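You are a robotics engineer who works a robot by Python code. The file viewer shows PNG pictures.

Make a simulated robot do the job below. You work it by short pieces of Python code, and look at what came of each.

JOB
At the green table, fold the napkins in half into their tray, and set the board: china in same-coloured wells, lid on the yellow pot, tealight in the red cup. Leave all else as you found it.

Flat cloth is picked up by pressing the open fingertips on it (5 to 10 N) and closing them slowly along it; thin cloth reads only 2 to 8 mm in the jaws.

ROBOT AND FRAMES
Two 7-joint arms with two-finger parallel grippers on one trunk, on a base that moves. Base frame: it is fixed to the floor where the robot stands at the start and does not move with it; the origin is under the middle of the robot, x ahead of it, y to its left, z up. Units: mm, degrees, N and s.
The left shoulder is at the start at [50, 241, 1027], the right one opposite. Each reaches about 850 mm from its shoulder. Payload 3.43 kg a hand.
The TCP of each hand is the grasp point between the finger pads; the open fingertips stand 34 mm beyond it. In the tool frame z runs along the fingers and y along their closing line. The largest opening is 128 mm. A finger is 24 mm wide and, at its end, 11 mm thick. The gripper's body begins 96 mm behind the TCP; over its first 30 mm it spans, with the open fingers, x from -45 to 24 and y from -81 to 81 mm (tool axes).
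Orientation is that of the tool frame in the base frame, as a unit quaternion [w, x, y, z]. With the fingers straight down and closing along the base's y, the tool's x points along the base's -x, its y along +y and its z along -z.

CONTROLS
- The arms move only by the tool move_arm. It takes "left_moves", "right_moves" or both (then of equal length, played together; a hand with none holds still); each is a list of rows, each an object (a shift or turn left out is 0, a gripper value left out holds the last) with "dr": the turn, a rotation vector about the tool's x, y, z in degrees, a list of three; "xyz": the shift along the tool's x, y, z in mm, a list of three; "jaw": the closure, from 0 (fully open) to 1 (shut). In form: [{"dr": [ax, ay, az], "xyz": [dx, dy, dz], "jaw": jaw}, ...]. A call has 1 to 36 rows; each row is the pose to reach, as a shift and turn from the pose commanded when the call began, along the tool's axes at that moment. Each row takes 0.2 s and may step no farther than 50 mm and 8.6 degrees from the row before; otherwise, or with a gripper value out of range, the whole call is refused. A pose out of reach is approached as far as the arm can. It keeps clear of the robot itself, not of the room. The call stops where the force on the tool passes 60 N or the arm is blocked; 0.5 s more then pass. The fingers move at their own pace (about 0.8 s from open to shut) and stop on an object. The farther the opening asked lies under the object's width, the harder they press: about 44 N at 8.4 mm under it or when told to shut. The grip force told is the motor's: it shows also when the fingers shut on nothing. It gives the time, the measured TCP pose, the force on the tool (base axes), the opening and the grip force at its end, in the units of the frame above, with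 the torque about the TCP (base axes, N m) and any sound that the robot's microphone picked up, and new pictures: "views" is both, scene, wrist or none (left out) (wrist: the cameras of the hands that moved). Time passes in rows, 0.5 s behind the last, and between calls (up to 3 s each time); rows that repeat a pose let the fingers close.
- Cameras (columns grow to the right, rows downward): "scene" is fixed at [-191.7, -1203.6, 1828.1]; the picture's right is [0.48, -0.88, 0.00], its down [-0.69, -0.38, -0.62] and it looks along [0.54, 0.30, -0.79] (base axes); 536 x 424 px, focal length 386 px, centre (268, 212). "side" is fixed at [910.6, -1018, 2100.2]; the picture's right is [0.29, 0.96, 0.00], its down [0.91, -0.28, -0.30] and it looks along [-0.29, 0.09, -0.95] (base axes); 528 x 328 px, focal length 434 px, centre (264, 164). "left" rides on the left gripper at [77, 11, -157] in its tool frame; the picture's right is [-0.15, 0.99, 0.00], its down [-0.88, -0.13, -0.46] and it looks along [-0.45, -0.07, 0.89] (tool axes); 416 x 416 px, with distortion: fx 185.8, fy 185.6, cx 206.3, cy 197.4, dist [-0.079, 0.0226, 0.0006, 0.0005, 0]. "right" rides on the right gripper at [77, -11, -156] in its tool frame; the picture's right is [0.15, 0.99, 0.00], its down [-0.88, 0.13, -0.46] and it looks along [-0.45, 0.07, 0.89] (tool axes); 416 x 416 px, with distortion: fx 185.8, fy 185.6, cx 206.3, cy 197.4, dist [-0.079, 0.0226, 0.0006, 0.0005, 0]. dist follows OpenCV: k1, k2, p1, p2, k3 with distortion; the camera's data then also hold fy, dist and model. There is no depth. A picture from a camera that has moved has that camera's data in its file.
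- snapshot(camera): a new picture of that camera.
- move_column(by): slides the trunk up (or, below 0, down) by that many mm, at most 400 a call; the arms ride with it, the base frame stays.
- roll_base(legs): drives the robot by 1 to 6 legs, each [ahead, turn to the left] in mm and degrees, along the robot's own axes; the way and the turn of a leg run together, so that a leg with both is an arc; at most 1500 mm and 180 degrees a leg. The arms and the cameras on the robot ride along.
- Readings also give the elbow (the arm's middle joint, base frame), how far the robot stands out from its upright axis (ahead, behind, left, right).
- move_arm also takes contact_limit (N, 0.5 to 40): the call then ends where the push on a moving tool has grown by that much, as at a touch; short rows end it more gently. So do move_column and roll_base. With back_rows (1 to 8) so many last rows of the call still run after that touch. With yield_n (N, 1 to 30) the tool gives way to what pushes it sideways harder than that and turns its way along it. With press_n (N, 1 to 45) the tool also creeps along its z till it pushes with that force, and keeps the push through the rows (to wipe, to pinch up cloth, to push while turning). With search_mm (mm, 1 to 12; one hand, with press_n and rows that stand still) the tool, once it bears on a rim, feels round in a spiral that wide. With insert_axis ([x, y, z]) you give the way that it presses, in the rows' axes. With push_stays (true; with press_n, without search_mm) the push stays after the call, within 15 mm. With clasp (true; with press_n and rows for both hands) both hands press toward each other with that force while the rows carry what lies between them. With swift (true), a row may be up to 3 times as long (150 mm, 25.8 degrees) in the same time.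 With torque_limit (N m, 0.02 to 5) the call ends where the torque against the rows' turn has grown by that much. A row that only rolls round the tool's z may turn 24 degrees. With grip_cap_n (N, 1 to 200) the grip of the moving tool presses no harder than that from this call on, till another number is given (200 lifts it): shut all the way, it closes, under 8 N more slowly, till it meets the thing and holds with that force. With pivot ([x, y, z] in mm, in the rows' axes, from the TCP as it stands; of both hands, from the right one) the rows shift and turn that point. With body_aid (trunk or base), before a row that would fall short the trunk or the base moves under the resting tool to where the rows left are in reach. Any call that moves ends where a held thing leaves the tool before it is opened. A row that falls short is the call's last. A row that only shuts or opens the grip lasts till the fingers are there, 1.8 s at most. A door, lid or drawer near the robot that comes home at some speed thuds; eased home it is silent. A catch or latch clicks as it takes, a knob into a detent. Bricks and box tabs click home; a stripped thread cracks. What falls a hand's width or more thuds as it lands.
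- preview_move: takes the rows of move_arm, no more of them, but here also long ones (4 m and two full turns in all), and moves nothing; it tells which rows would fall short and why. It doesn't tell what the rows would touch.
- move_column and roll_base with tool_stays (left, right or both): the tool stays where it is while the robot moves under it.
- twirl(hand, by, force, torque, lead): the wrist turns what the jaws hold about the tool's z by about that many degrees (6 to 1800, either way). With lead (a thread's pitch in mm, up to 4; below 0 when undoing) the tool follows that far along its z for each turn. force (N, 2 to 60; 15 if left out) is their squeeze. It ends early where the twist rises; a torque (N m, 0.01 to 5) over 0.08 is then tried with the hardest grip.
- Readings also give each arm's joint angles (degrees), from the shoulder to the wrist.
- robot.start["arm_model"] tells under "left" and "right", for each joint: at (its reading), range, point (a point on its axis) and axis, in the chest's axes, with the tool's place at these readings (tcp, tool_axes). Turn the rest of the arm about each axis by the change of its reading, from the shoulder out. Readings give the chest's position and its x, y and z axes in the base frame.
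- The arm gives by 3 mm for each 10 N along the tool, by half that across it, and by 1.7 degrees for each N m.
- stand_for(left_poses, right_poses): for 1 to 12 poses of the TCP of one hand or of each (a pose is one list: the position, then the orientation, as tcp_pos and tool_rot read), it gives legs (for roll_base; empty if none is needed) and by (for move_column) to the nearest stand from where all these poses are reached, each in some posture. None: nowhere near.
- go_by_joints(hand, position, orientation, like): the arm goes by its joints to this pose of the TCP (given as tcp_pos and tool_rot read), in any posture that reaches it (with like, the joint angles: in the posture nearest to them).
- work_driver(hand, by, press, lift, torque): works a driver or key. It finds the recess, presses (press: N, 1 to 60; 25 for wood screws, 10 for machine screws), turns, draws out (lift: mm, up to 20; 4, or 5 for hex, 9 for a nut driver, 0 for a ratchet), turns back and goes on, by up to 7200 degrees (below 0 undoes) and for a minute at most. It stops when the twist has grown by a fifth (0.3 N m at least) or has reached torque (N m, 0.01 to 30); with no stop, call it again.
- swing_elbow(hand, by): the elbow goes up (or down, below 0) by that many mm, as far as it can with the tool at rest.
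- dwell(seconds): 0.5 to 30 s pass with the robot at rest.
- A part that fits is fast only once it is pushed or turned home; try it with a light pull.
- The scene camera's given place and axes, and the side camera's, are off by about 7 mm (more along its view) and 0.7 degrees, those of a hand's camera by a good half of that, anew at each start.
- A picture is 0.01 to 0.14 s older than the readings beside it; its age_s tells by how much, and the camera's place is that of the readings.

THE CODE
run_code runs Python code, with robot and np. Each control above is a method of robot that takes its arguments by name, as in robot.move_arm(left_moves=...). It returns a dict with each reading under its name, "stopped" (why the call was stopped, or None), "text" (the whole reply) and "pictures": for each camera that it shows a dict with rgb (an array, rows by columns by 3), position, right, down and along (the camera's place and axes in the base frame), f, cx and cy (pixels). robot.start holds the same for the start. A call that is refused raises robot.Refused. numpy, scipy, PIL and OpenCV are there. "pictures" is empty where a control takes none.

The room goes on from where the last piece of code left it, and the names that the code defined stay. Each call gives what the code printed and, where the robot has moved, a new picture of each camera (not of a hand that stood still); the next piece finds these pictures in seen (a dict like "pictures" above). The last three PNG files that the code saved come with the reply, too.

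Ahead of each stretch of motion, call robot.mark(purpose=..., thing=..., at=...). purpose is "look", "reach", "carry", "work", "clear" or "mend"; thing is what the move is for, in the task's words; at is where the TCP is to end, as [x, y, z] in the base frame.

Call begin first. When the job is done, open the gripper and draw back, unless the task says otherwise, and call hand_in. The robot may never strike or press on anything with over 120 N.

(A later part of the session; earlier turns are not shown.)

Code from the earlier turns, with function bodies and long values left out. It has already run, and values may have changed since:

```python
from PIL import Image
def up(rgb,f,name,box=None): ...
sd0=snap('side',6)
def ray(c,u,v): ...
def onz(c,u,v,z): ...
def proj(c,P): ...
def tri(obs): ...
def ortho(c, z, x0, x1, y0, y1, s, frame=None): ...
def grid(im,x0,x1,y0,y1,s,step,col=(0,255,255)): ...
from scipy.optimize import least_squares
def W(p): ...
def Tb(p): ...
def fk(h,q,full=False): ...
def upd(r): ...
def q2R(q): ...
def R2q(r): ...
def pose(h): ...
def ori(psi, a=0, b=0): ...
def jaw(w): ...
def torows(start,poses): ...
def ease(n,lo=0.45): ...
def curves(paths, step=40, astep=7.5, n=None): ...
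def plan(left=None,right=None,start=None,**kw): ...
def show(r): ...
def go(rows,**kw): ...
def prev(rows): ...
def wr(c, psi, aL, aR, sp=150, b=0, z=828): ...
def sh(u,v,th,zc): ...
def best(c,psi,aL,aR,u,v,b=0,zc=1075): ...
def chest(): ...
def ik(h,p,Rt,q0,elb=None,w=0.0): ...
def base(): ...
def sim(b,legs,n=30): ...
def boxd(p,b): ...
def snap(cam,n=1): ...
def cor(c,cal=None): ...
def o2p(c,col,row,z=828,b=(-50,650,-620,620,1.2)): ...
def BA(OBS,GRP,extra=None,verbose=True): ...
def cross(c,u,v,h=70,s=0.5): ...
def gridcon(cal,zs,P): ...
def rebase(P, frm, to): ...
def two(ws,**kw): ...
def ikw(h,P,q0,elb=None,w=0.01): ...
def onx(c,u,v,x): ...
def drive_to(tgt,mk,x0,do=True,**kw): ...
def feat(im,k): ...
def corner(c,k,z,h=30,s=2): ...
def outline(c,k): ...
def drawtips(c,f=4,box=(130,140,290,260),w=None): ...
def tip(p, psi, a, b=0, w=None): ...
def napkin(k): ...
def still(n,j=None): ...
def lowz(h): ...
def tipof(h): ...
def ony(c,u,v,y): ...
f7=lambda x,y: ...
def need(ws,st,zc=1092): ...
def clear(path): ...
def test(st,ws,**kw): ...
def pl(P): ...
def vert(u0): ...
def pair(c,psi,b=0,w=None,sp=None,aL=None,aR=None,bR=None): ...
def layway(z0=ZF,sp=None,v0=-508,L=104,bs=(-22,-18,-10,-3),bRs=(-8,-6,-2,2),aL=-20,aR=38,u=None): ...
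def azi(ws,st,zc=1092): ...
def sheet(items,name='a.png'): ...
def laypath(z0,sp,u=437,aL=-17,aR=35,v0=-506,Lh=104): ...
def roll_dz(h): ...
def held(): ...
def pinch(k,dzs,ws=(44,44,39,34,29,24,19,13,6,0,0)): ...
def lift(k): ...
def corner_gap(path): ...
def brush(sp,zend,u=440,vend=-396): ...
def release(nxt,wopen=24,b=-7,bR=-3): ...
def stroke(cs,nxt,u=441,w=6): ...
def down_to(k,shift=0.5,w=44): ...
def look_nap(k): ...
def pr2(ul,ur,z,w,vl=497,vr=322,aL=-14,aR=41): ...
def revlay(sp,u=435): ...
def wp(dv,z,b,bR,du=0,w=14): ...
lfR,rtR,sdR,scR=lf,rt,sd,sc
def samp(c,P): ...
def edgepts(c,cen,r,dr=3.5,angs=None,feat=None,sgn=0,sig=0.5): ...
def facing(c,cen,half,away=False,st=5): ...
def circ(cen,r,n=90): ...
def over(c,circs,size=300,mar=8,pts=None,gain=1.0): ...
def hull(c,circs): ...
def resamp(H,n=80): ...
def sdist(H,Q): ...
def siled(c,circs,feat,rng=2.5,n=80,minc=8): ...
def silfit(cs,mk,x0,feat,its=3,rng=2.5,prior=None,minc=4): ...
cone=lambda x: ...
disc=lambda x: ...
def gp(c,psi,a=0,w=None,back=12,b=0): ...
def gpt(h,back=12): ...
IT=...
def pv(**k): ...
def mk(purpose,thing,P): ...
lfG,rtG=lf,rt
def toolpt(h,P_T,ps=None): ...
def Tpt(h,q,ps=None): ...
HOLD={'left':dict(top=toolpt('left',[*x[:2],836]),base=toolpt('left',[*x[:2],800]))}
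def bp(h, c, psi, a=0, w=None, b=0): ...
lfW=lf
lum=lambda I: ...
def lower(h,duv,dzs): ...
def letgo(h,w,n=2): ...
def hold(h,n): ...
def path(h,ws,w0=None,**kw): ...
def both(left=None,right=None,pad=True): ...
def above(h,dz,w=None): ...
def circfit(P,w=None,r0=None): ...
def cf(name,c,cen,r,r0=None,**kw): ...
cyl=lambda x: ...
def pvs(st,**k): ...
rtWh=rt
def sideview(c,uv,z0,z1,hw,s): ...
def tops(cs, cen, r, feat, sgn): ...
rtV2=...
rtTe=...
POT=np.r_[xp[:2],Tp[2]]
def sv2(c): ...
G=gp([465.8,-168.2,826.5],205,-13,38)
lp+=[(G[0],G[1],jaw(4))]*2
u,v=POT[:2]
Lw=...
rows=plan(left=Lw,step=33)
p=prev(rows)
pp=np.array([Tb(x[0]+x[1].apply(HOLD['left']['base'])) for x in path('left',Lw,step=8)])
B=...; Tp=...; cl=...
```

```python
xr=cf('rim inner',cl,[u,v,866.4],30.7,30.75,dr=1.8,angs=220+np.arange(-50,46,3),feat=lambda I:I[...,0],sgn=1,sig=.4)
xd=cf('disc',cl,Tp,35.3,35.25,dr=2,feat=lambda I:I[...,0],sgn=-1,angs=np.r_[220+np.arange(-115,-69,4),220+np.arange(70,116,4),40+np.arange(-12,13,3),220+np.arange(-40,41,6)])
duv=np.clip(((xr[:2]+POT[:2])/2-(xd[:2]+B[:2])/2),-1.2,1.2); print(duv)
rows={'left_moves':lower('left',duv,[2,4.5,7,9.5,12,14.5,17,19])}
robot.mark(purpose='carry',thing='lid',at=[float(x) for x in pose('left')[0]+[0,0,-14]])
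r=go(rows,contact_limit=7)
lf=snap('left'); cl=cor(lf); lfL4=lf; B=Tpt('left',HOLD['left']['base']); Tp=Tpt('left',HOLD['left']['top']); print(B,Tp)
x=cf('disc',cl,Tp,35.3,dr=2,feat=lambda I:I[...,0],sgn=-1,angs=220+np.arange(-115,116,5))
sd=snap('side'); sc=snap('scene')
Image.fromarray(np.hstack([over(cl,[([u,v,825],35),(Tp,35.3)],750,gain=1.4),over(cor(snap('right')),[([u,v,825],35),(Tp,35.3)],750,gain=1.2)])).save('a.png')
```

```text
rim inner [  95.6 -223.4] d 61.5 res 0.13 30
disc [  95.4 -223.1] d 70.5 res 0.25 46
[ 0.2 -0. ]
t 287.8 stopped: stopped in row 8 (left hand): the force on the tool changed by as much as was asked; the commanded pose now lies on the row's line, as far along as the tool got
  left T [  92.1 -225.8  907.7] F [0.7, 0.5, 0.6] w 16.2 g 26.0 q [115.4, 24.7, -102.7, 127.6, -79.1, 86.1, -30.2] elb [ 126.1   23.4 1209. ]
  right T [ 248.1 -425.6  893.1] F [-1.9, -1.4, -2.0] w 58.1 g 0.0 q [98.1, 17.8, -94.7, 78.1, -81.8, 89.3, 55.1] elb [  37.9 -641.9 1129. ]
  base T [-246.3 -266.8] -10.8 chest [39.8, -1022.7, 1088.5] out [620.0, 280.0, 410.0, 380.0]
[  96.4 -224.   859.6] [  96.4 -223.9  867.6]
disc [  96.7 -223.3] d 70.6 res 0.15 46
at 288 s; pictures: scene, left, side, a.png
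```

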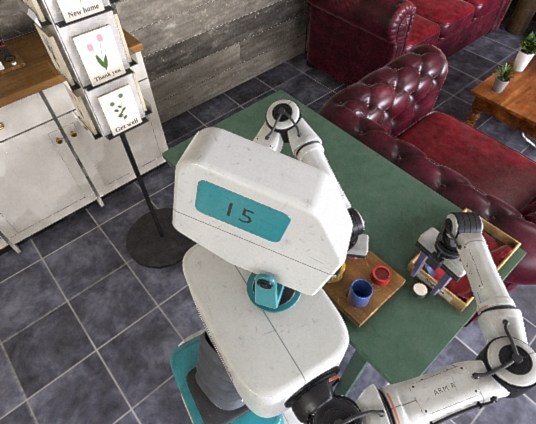

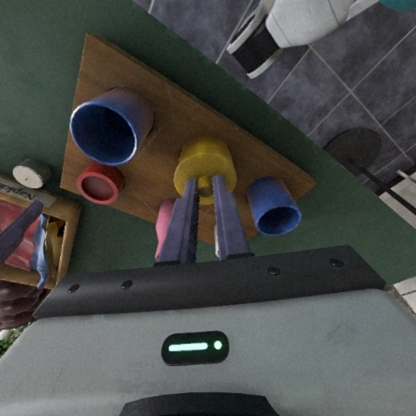

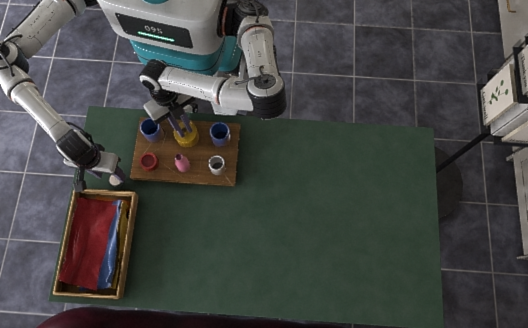

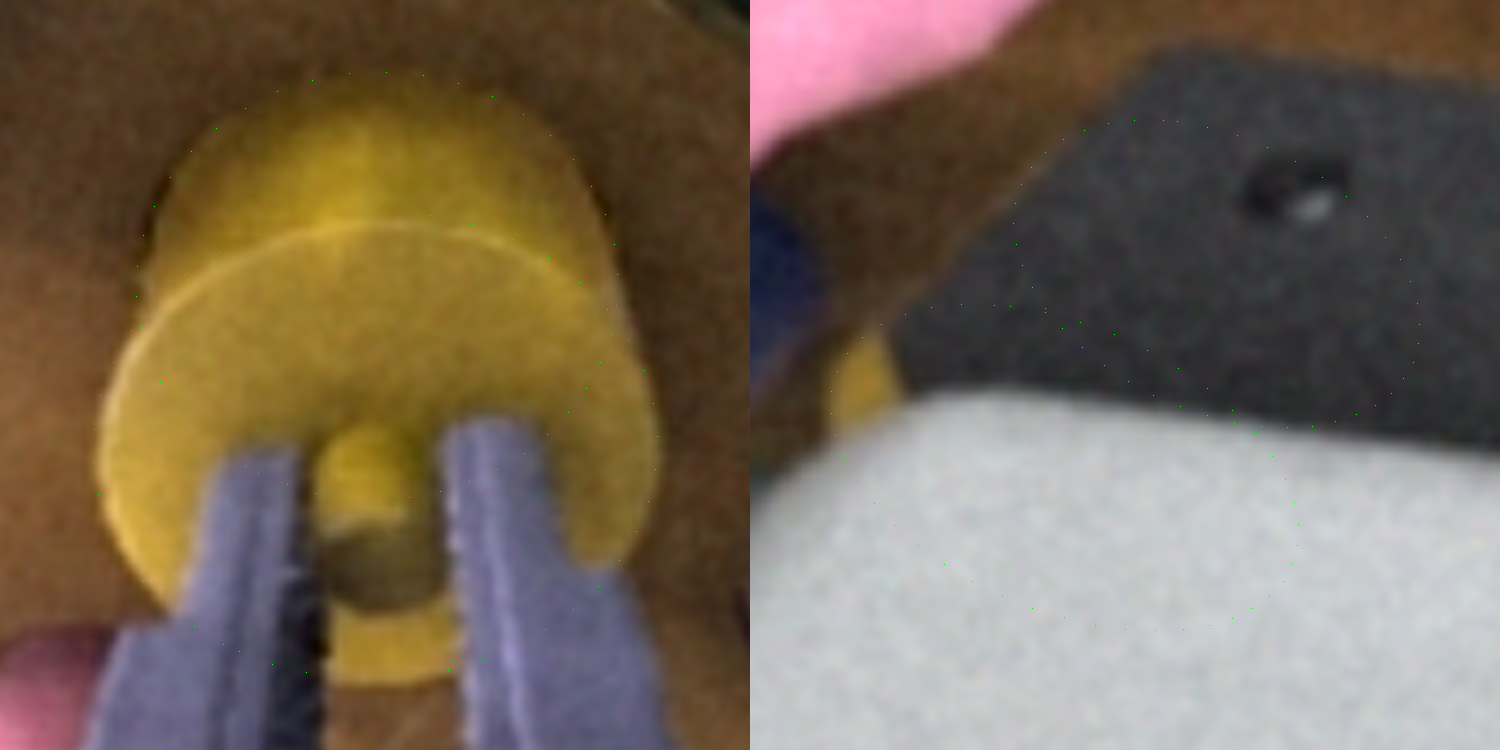

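```python
ax=[round(float(x),4) for x in pose('left')[1].inv().apply([0,0,-1])]; z0=pose('left')[0][2]
robot.mark(purpose='work',thing='lid',at=[float(x) for x in pose('left')[0]])
r=go({'left_moves':still(4)},press_n=38,insert_axis=ax)
print(r['text'][-900:])
lf=snap('left'); cl=cor(lf); B=Tpt('left',HOLD['left']['base']); Tp=Tpt('left',HOLD['left']['top']); print(B,Tp,pose('left')[0][2]-z0)
x=cf('disc',cl,Tp,35.3,dr=2.5,feat=lambda I:I[...,0],sgn=-1,angs=220+np.arange(-115,116,5))
Image.fromarray(np.hstack([over(cor(lfL4),[([u,v,825],35),([u,v,867.6],35.3)],700,gain=1.4),over(cl,[([u,v,825],35),([u,v,867.6],35.3)],700,gain=1.4)])).save('a.png')
```

```text
t 288.9 stopped: None
  left T [  91.9 -226.1  905.2] F [0.1, 3.2, 35.6] w 16.5 g 26.4 q [114.8, 24.4, -102.9, 127.6, -79.9, 86.1, -29.9] elb [ 127.8   21.9 1207. ]
  right T [ 246.6 -425.5  893.7] F [-0.4, -2.3, -1.8] w 58.1 g 0.0 q [98.0, 17.8, -94.7, 78.1, -81.9, 89.2, 55.1] elb [  37.9 -641.9 1129. ]
  base T [-246.4 -266.9] -10.8 chest [38.2, -1022.0, 1088.9] out [610.0, 280.0, 410.0, 380.0]
mean force: [0.85, 2.17, 23.09]
left_moment: [0.01, 0.2, -0.08]
left_gripper_width: 16.5
left_grasp_force: 26.4
left_joint angles: [114.8, 24.4, -102.9, 127.6, -79.9, 86.1, -29.9]
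left_elbow: [492.0, -886.0, 1207.0]
right_tcp_pos: [444.8, -1346.5, 893.7]
right_tool_rot: [-0.002, 0.974, -0.228, 0.0]
right_ft_force: [-0.4, -2.3, -1.8]
right_mean force: [-0.79, -2.22, -1.44]
right_moment: [0.41, -0.1, 0.02]
right_gripper_width: 58.1
right_grasp_force: 0.0
right_joint angles: [98.0, 17.8, -94.7, 78.1, -81.9, 89.2, 55.1]
right_elbow: [173.0, -1475.0, 1129.0]
left joints allow a turn about the tool's z of: [140.0, -250.0]
trunk travel left (down, up): [-260.0, 141.0]
robot x, y, heading: [39.9, -1023.6, -31.5]
stands out: [610.0, 280.0, 410.0, 380.0]
chest position: [38.2, -1022.0, 1088.9]
chest axes: [[0.8549, -0.5187, 0.0023], [0.5187, 0.8549, 0.0004], [-0.0021, 0.0009, 1.0]]
stops so far: 4
[  96.6 -224.2  857.1] [  96.5 -224.1  865.1] -2.5
disc [  97.7 -222.5] d 71.6 res 0.18 46
at 289 s; pictures: scene, side, a.png
```

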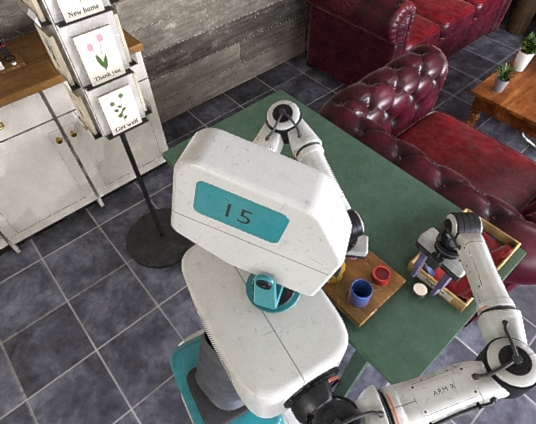

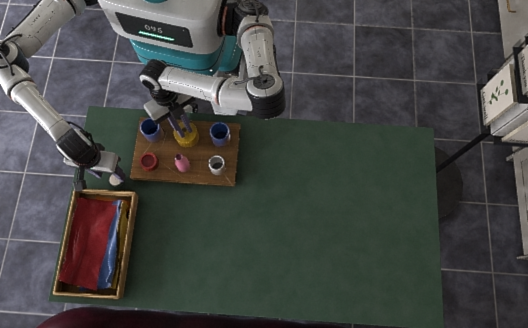

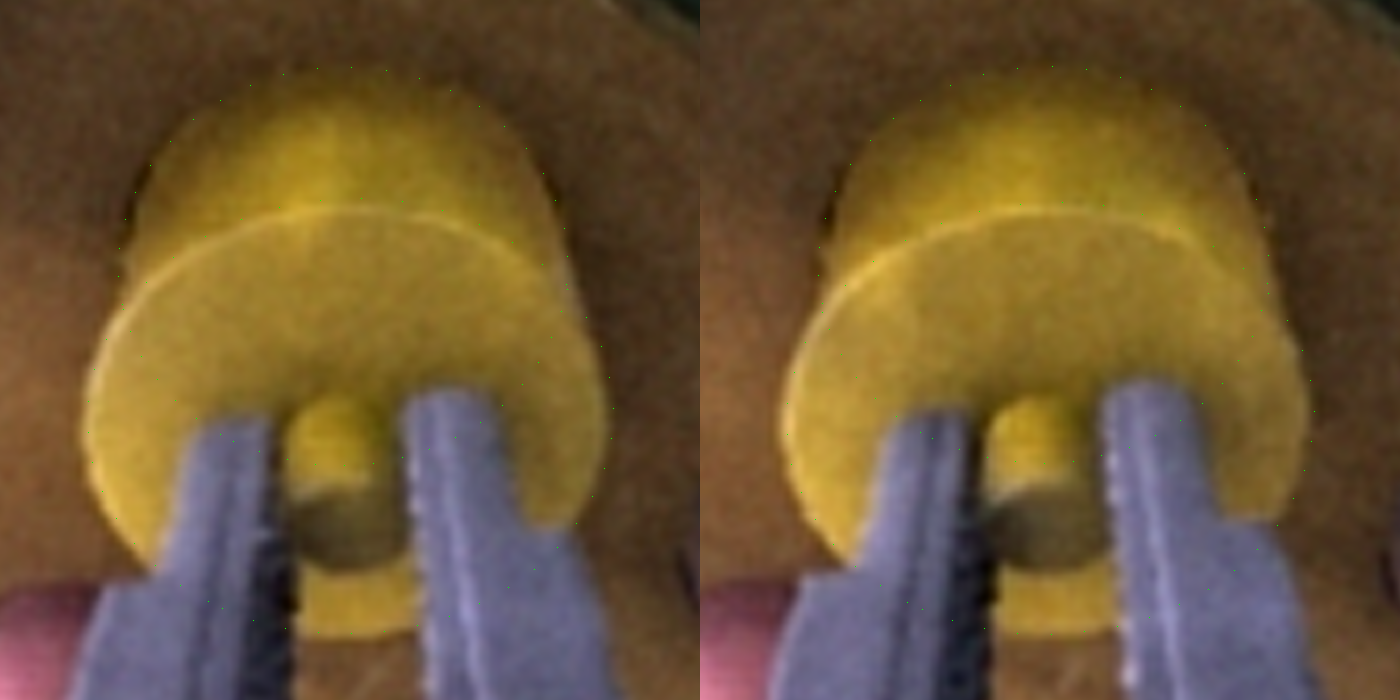

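```python
r=upd(robot.dwell(seconds=0.5)); show(r); print(r.get('left_mean force'), lowz('left'))
```

```text
t 289.4 stopped: None
  left T [  91.9 -226.1  905.2] F [0.1, 3.3, 35.5] w 16.5 g 26.6 q [114.9, 24.4, -102.9, 127.5, -79.9, 86.1, -29.8] elb [ 127.8   21.9 1207. ]
  right T [ 246.8 -425.6  893.7] F [-0.3, -2.3, -1.8] w 58.1 g 0.1 q [98.0, 17.8, -94.7, 78.1, -81.9, 89.3, 55.1] elb [  37.9 -641.9 1129. ]
  base T [-246.3 -266.8] -10.8 chest [38.3, -1022.0, 1088.6] out [610.0, 280.0, 410.0, 380.0]
[0.02, 3.44, 35.83] 869.2654874354572
at 289 s; pictures: scene, side
```

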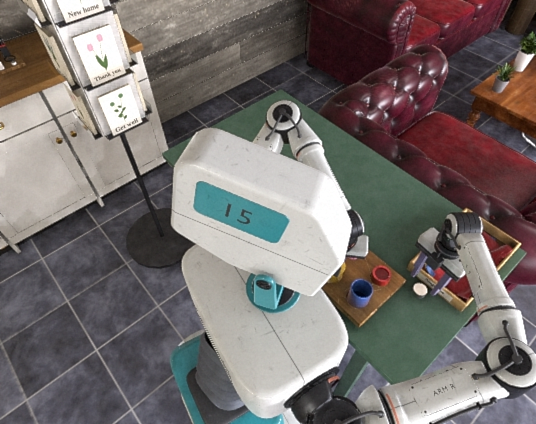

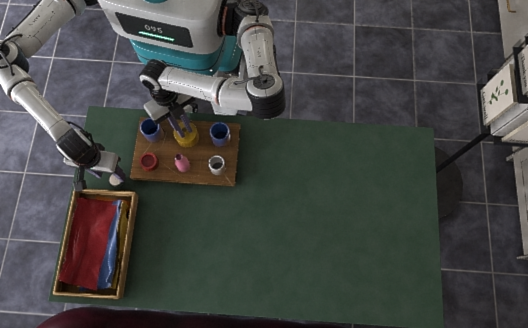

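```python
robot.mark(purpose='clear',thing='lid',at=[float(x) for x in pose('left')[0]+[0,0,1]])
r=go({'left_moves':lower('left',[0,0],[-5.5,-10.5])}); print(lowz('left'))
```

```text
t 289.9 stopped: None
  left T [  92.1 -226.   905.3] F [-0.9, 0.0, 9.5] w 16.2 g 26.1 q [115.0, 24.6, -102.7, 127.7, -79.6, 86.1, -29.9] elb [ 127.4   22.8 1207. ]
  right T [ 247.7 -425.9  893.3] F [-0.4, -2.4, -1.8] w 58.1 g 0.1 q [98.1, 17.8, -94.7, 78.1, -81.8, 89.3, 55.1] elb [  37.9 -641.9 1129. ]
  base T [-246.3 -266.8] -10.9 chest [39.4, -1022.7, 1088.0] out [620.0, 280.0, 410.0, 380.0]
869.4146689638198
at 290 s; pictures: scene, side
```

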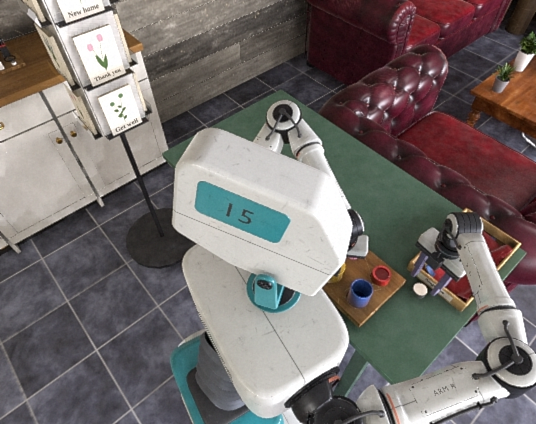

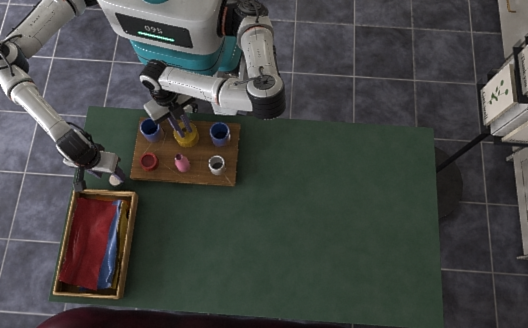

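```python
ims=[]
for c,cen in ((lfG,[508.4,-273.2,836]),(lfR,[509,-272.4,836]),(lfL4,[188.3,-328.6,850.2]),(rtV2,[188.3,-328.6,850.2])):
    cc=cor(c); x=cf('recess',cc,cen,20,dr=2.5,angs=facing(cc,cen,100))
    ims.append(over(cc,[([*x[:2],cen[2]],20),([*x[:2],cen[2]-10],20)],380,mar=6,gain=1.9))
ims2=[over(cor(c),[([247.5,-426.3,822.8],18.9),([247.5,-426.3,800],18.9)],380,mar=5,gain=2.0) for c in (lfW,lfL4,rtV2,rtG)]
Image.fromarray(np.vstack([np.hstack(ims),np.hstack(ims2)])).save('a.png')
print(tops([cor(c) for c in(lfW,lfL4,rtV2,rtG,rtTe,rtWh)],[247.5,-426.3,822.8],18.9,lum,-1))
rt=snap('right'); cr=cor(rt); xt=cf('tea',cr,[*IT['tea'],822.8],19,dr=3,feat=lum,sgn=-1)
```

```text
recess [ 508.6 -273.3] d 40.2 res 0.08 41
recess [ 508.1 -274. ] d 40.2 res 0.17 41
recess [ 187.9 -328.7] d 40.0 res 0.09 41
recess [ 189.3 -329.4] d 39.9 res 0.11 41
(array([ 247.2, -426.4,  822.3,   19. ]), np.float64(0.20189080764454026))
tea [ 247.6 -426.5] d 37.6 res 0.13 60
at 290 s; pictures: a.png
```

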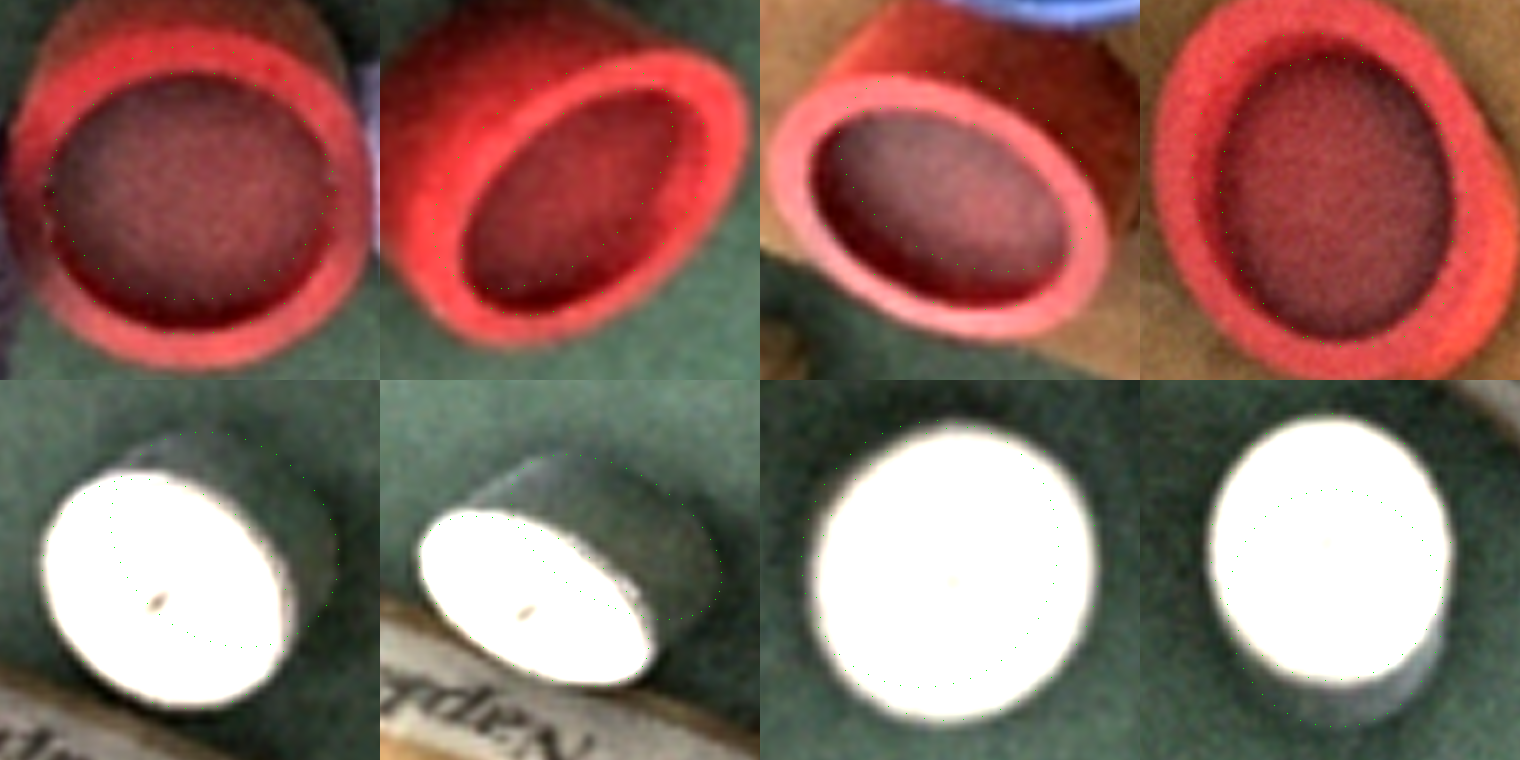

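```python
pL,rL=pose('left')
def sh_(P,dz): return (P[0]+[0,0,dz],P[1],P[2])
off=3.8  # the commanded pose lies this much under the measured one
lp0=[(pL+[0,0,4.2],rL,None),(pL+[0,0,4.6],rL,jaw(40)),(pL+[0,0,5.2],rL,jaw(40)),(pL+[0,0,6],rL,jaw(40))]
Lw=[gp([96,-223,922],220,-13,40),gp([100,-185,955],222,-11,70),gp([115,-70,970],230,-5,110),gp([135,30,975],238,0,128)]
lp=lp0+curves([[(*lp0[-1][:2],None)]+[sh_(x,off) for x in Lw]],step=36,astep=7)[0]
G=gp([247.4,-426.3,823.8],-6,0,50)
rp=path('right',[gp([247.4,-426.3,845],-6,0,51),G],step=11); rp+=[G]; rp+=[(G[0],G[1],jaw(26))]*2
rp=hold('right',max(0,len(lp)-len(rp)-1))+rp
rows=both(lp,rp); p=prev(rows); print(len(lp),len(rp))
if 'every row' in p['text']:
    mk('reach','tealight',G); r=go(rows,grip_cap_n=15)
    rt=snap('right'); cr=cor(rt); lf=snap('left'); print(gpt('right'),lowz('right'))
    xt=cf('tea',cr,[247.4,-426.3,822.5],19,dr=3,feat=lum,sgn=-1,angs=np.r_[-6+np.arange(-55,56,4),174+np.arange(-55,56,4)])
    Image.fromarray(np.hstack([over(cr,[([*xt[:2],822.5],19),([*xt[:2],800],19)],600,gain=1.2),over(cor(snap('side')),[([96,-223,867.6],35.3),([96,-223,825],35)],600,gain=1.2)])).save('a.png')
```

```text
14 rows: every row is in reach
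14 13
t 293.4 stopped: None
  left T [135.6  31.1 996.1] F [0.4, 0.3, -0.3] w 128.0 g 0.0 q [120.7, 81.0, -93.3, 121.9, -70.5, 110.1, -67.3] elb [ -39.6  249.3 1123. ]
  right T [ 247.9 -425.9  845.7] F [-0.1, -1.5, -1.2] w 36.7 g 10.2 q [93.8, 18.0, -97.1, 78.9, -85.4, 84.7, 56.2] elb [  40.1 -642.2 1107. ]
  base T [-246.3 -266.8] -10.8 chest [39.9, -1022.7, 1089.1] out [620.0, 280.0, 610.0, 380.0]
[ 248.  -425.9  823.7] 811.6318754233174
tea [ 247.7 -425.9] d 37.4 res 0.19 56
at 293 s; pictures: scene, right, left, side, a.png
```

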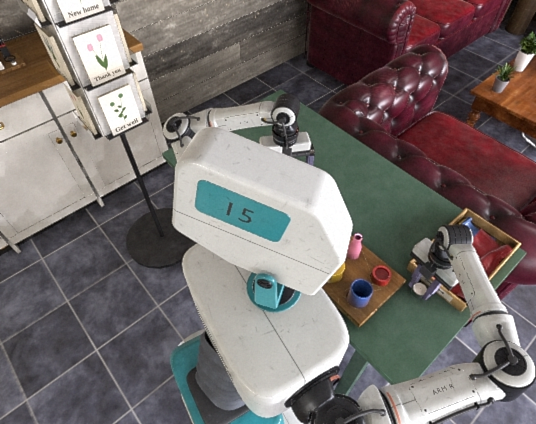

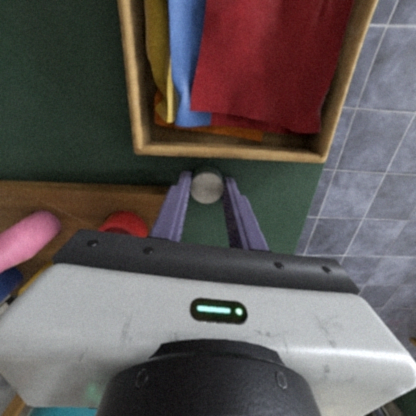

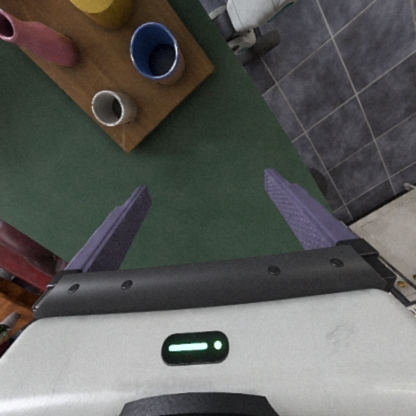

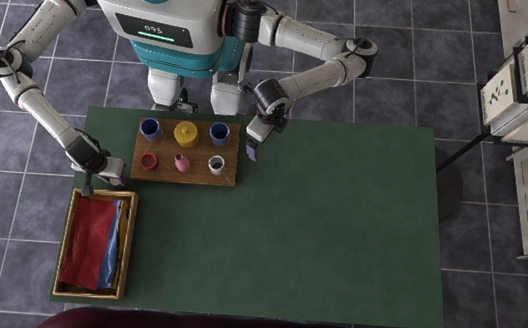

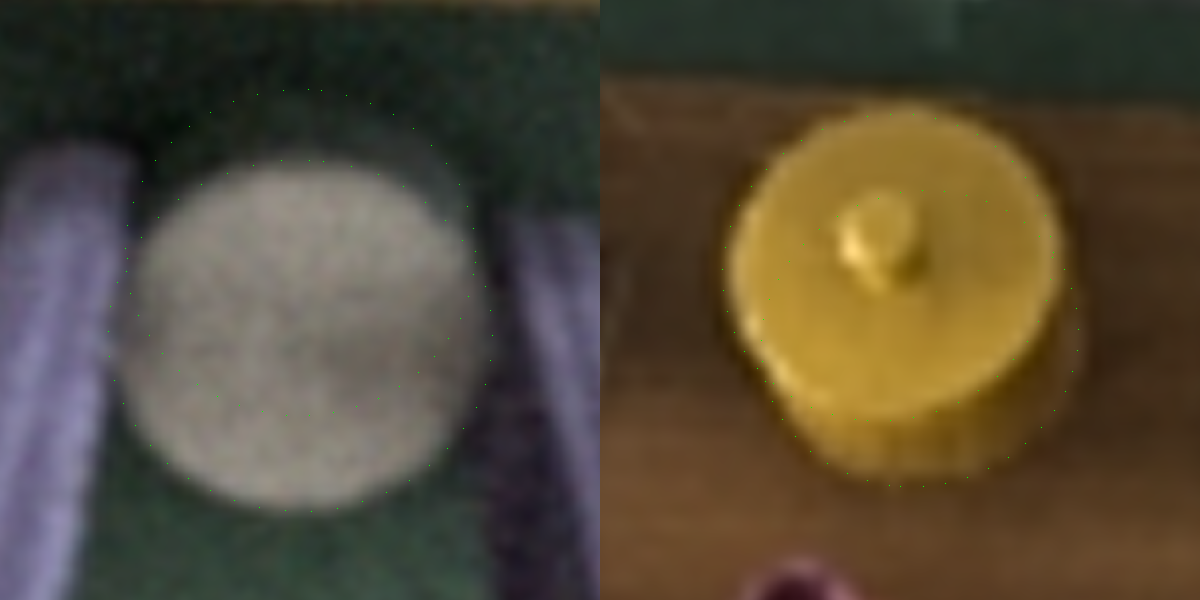

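```python
HOLD['right']=dict(top=toolpt('right',[*xt[:2],822.5]),base=toolpt('right',[*xt[:2],800])); print(HOLD['right'])
u,v=188.7,-328.6
Rw=[bp('right',[247,-425,832],-6),bp('right',[230,-398,864],-4),bp('right',[196,-341,868],-1),bp('right',[u,v,856.5],0)]
rows=plan(right=Rw,step=22); p=prev(rows)
if 'every row' in p['text']:
    mk('carry','tealight',Rw[-1]); r=go(rows)
    rt=snap('right'); cr=cor(rt); B=Tpt('right',HOLD['right']['base']); Tp=Tpt('right',HOLD['right']['top']); print(B,Tp)
    xt2=cf('tea',cr,Tp,18.8,dr=2.5,feat=lambda I:I[...,1],sgn=-1,angs=np.r_[np.arange(-55,56,4),180+np.arange(-55,56,4)])
    xo=cf('red outer',cr,[u,v,850],26,26,dr=2,feat=lambda I:I[...,0]-I[...,1],sgn=-1,angs=np.arange(-60,61,3))
    xi=cf('red inner',cr,[u,v,850],20,20,dr=1.5,feat=lambda I:I[...,0],sgn=1,angs=np.arange(-55,56,3),sig=.4)
    Image.fromarray(over(cr,[([u,v,850],26),([u,v,850],20),(B,18.7),(Tp,18.7)],750,gain=1.5)).save('a.png')
```

```text
{'top': array([-0.3,  0.1, 23.2]), 'base': array([-0.4,  0.1, 45.7])}
9 rows: every row is in reach
t 295.6 stopped: None
  left T [135.6  30.8 996.2] F [0.5, 0.3, -0.3] w 128.0 g 0.0 q [120.8, 80.9, -93.3, 122.0, -70.5, 110.1, -67.2] elb [ -39.6  249.3 1123. ]
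  right T [ 188.5 -329.2  902.1] F [-0.9, -0.8, -1.8] w 36.7 g 12.1 q [99.3, 9.2, -92.6, 86.8, -80.6, 89.5, 66.8] elb [  53.2 -597.6 1138. ]
  base T [-246.3 -266.8] -10.8 chest [39.9, -1022.7, 1089.1] out [540.0, 280.0, 610.0, 320.0]
[ 187.8 -329.3  856.4] [ 188.  -329.3  878.9]
tea [ 188.3 -329.1] d 37.7 res 0.19 55
red outer [ 189.8 -328.8] d 52.0 res 0.41 27
red inner [ 225.4 -330.3] d 40.0 res 3.38 37
at 296 s; pictures: scene, right, side, a.png
```

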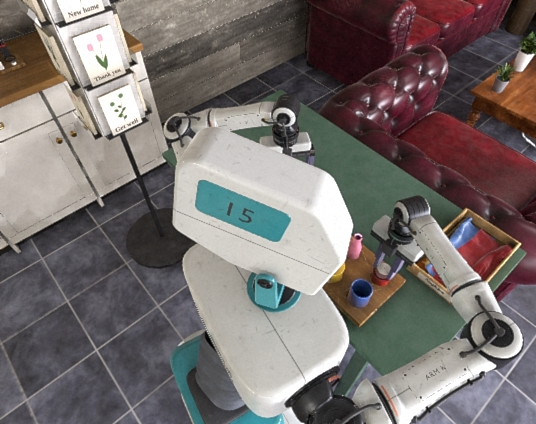

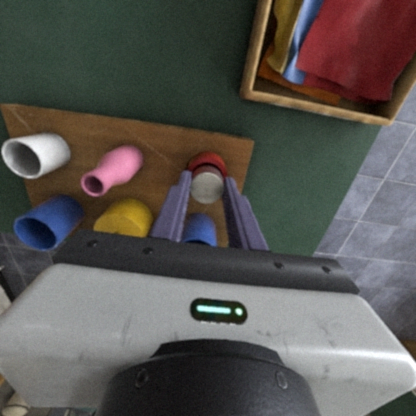

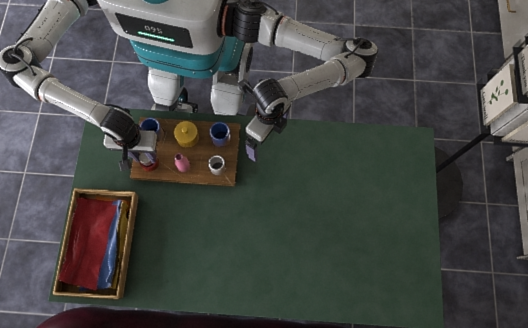

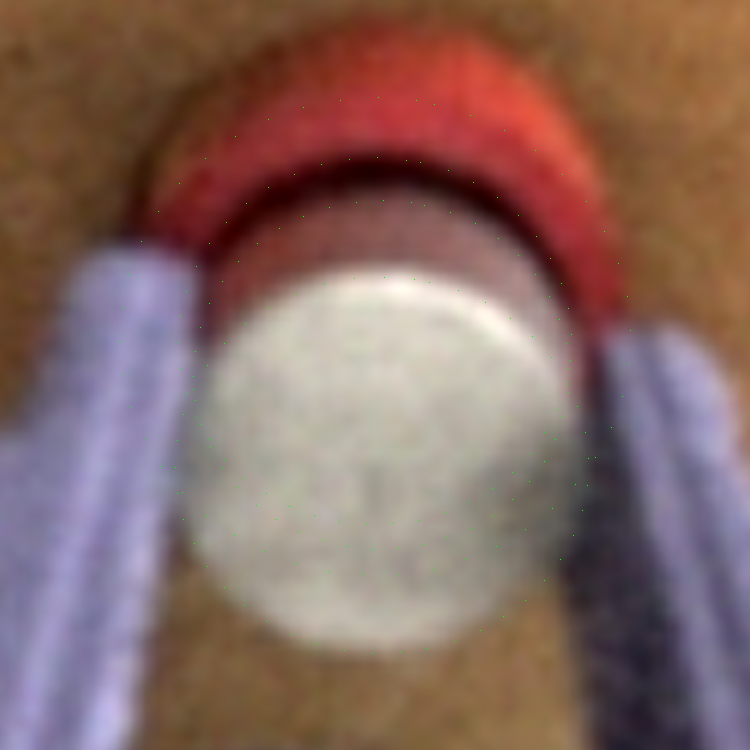

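```python
def arc(name,c,cen,r,**kw):
    P,g,a=edgepts(c,cen,r,**kw); k=g>0.3*np.percentile(g,75); P=P[k]
    s=least_squares(lambda x:np.linalg.norm(P[:,:2]-x,axis=1)-r,np.array(cen[:2],float),loss='soft_l1',f_scale=.3); print(name,s.x.round(2),np.median(abs(s.fun)).round(2),len(P)); return s.x
xi=arc('recess',cr,[u,v,850],20.1,dr=1.5,feat=lambda I:I[...,0],sgn=1,angs=np.arange(-55,56,3),sig=.4)
xf=arc('foot',cr,B,18.7,dr=1.8,feat=lum,sgn=-1,angs=np.arange(-55,46,3),sig=.4)
duv=np.clip(xi-(xf+xt2[:2])/2,-1.3,1.3); print(duv)
rows={'right_moves':lower('right',duv,[1.5,4,7,10,13,15.5,17.5,19])}
robot.mark(purpose='carry',thing='tealight',at=[float(x) for x in pose('right')[0]+[0,0,-14.5]])
r=go(rows,contact_limit=6)
rt=snap('right'); cr=cor(rt); B=Tpt('right',HOLD['right']['base']); Tp=Tpt('right',HOLD['right']['top']); print(B,Tp,lowz('right'))
xt3=cf('tea',cr,Tp,18.8,dr=2.5,feat=lambda I:I[...,1],sgn=-1,angs=np.r_[np.arange(-55,56,4),180+np.arange(-55,56,4)])
Image.fromarray(over(cr,[([u,v,850],26),([u,v,850],20),(Tp,18.7)],700,gain=1.5)).save('a.png')
```

```text
recess [ 189.2 -328.7] 0.18 37
foot [ 188.6 -329.3] 0.19 34
[0.8 0.5]
t 297.9 stopped: stopped in row 8 (right hand): the force on the tool changed by as much as was asked; the commanded pose now lies on the row's line, as far along as the tool got
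  left T [135.1  30.9 996.4] F [0.4, -0.4, -0.1] w 128.0 g 0.1 q [120.8, 81.0, -93.3, 122.0, -70.5, 110.2, -67.1] elb [ -39.6  249.3 1123. ]
  right T [ 189.2 -328.1  887.6] F [-1.5, -1.0, -0.7] w 36.7 g 12.0 q [97.9, 9.0, -93.5, 86.8, -81.7, 88.2, 66.9] elb [  54.8 -596.  1130. ]
  base T [-246.3 -266.8] -10.8 chest [39.8, -1022.7, 1089.0] out [540.0, 280.0, 610.0, 320.0]
[ 188.6 -328.2  841.9] [ 188.8 -328.2  864.4] 853.5197002781161
tea [ 189.2 -328.4] d 37.5 res 0.13 56
at 298 s; pictures: scene, right, side, a.png
```

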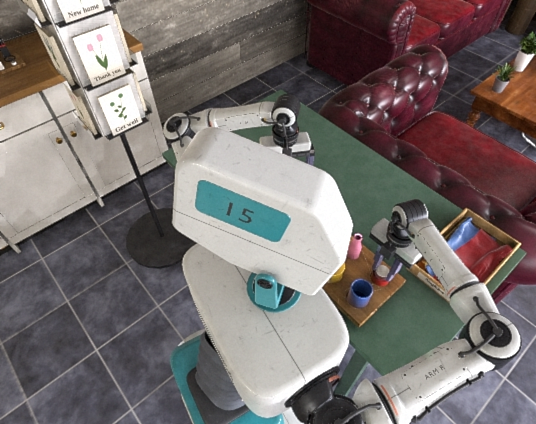

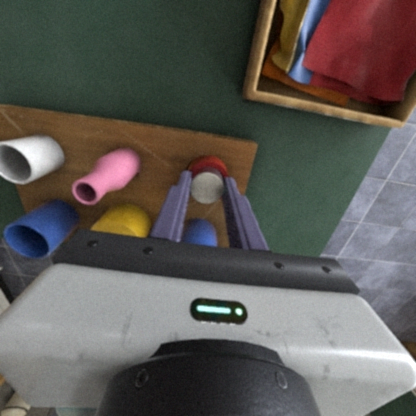

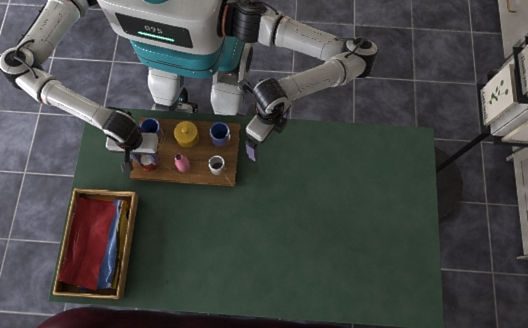

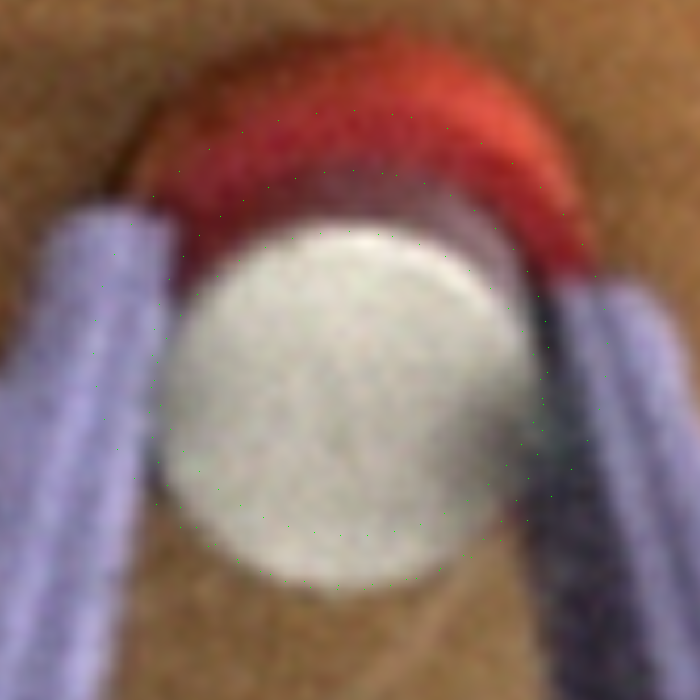

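```python
Rw=[gp([189,-328.5,897],0,0,56),gp([183,-360,940],3,0,70),gp([160,-440,970],10,3,128),gp([135,-510,980],15,5,128)]
rp=letgo('right',56)+path('right',Rw,step=36,astep=7)
rows=both(None,rp); p=prev(rows)
if 'every row' in p['text']:
    mk('clear','tealight',Rw[-1]); r=go(rows)
    sd=snap('side'); sc=snap('scene'); rt=snap('right'); lf=snap('left')
    sheet([(sd,4.5,(40,100,260,310)),(sc,4,(320,190,536,350))],'a.png')
    sheet([(lf,2.4,(0,0,300,220)),(rt,2.4,(0,0,330,220))],'b.png')
    b=(-20,630,-600,600)
    Image.fromarray(np.vstack([ortho(cor(c),805,*b,1.0,frame=W) for c in (sd0,sd)])).save('c.png')
```

```text
10 rows: every row is in reach
t 300.8 stopped: None
  left T [135.2  31.  996.4] F [0.7, -0.8, 0.0] w 128.0 g 0.1 q [120.8, 81.0, -93.3, 122.0, -70.5, 110.2, -67.1] elb [ -39.6  249.3 1123. ]
  right T [ 133.6 -510.8 1001.7] F [1.6, 0.4, -1.3] w 128.0 g 0.0 q [106.5, 44.3, -82.2, 109.7, -75.4, 99.9, 41.8] elb [ -57.4 -751.8 1159. ]
  base T [-246.3 -266.8] -10.8 chest [39.9, -1022.6, 1089.1] out [490.0, 280.0, 610.0, 510.0]
at 301 s; pictures: scene, right, side, a.png, b.png, c.png
```

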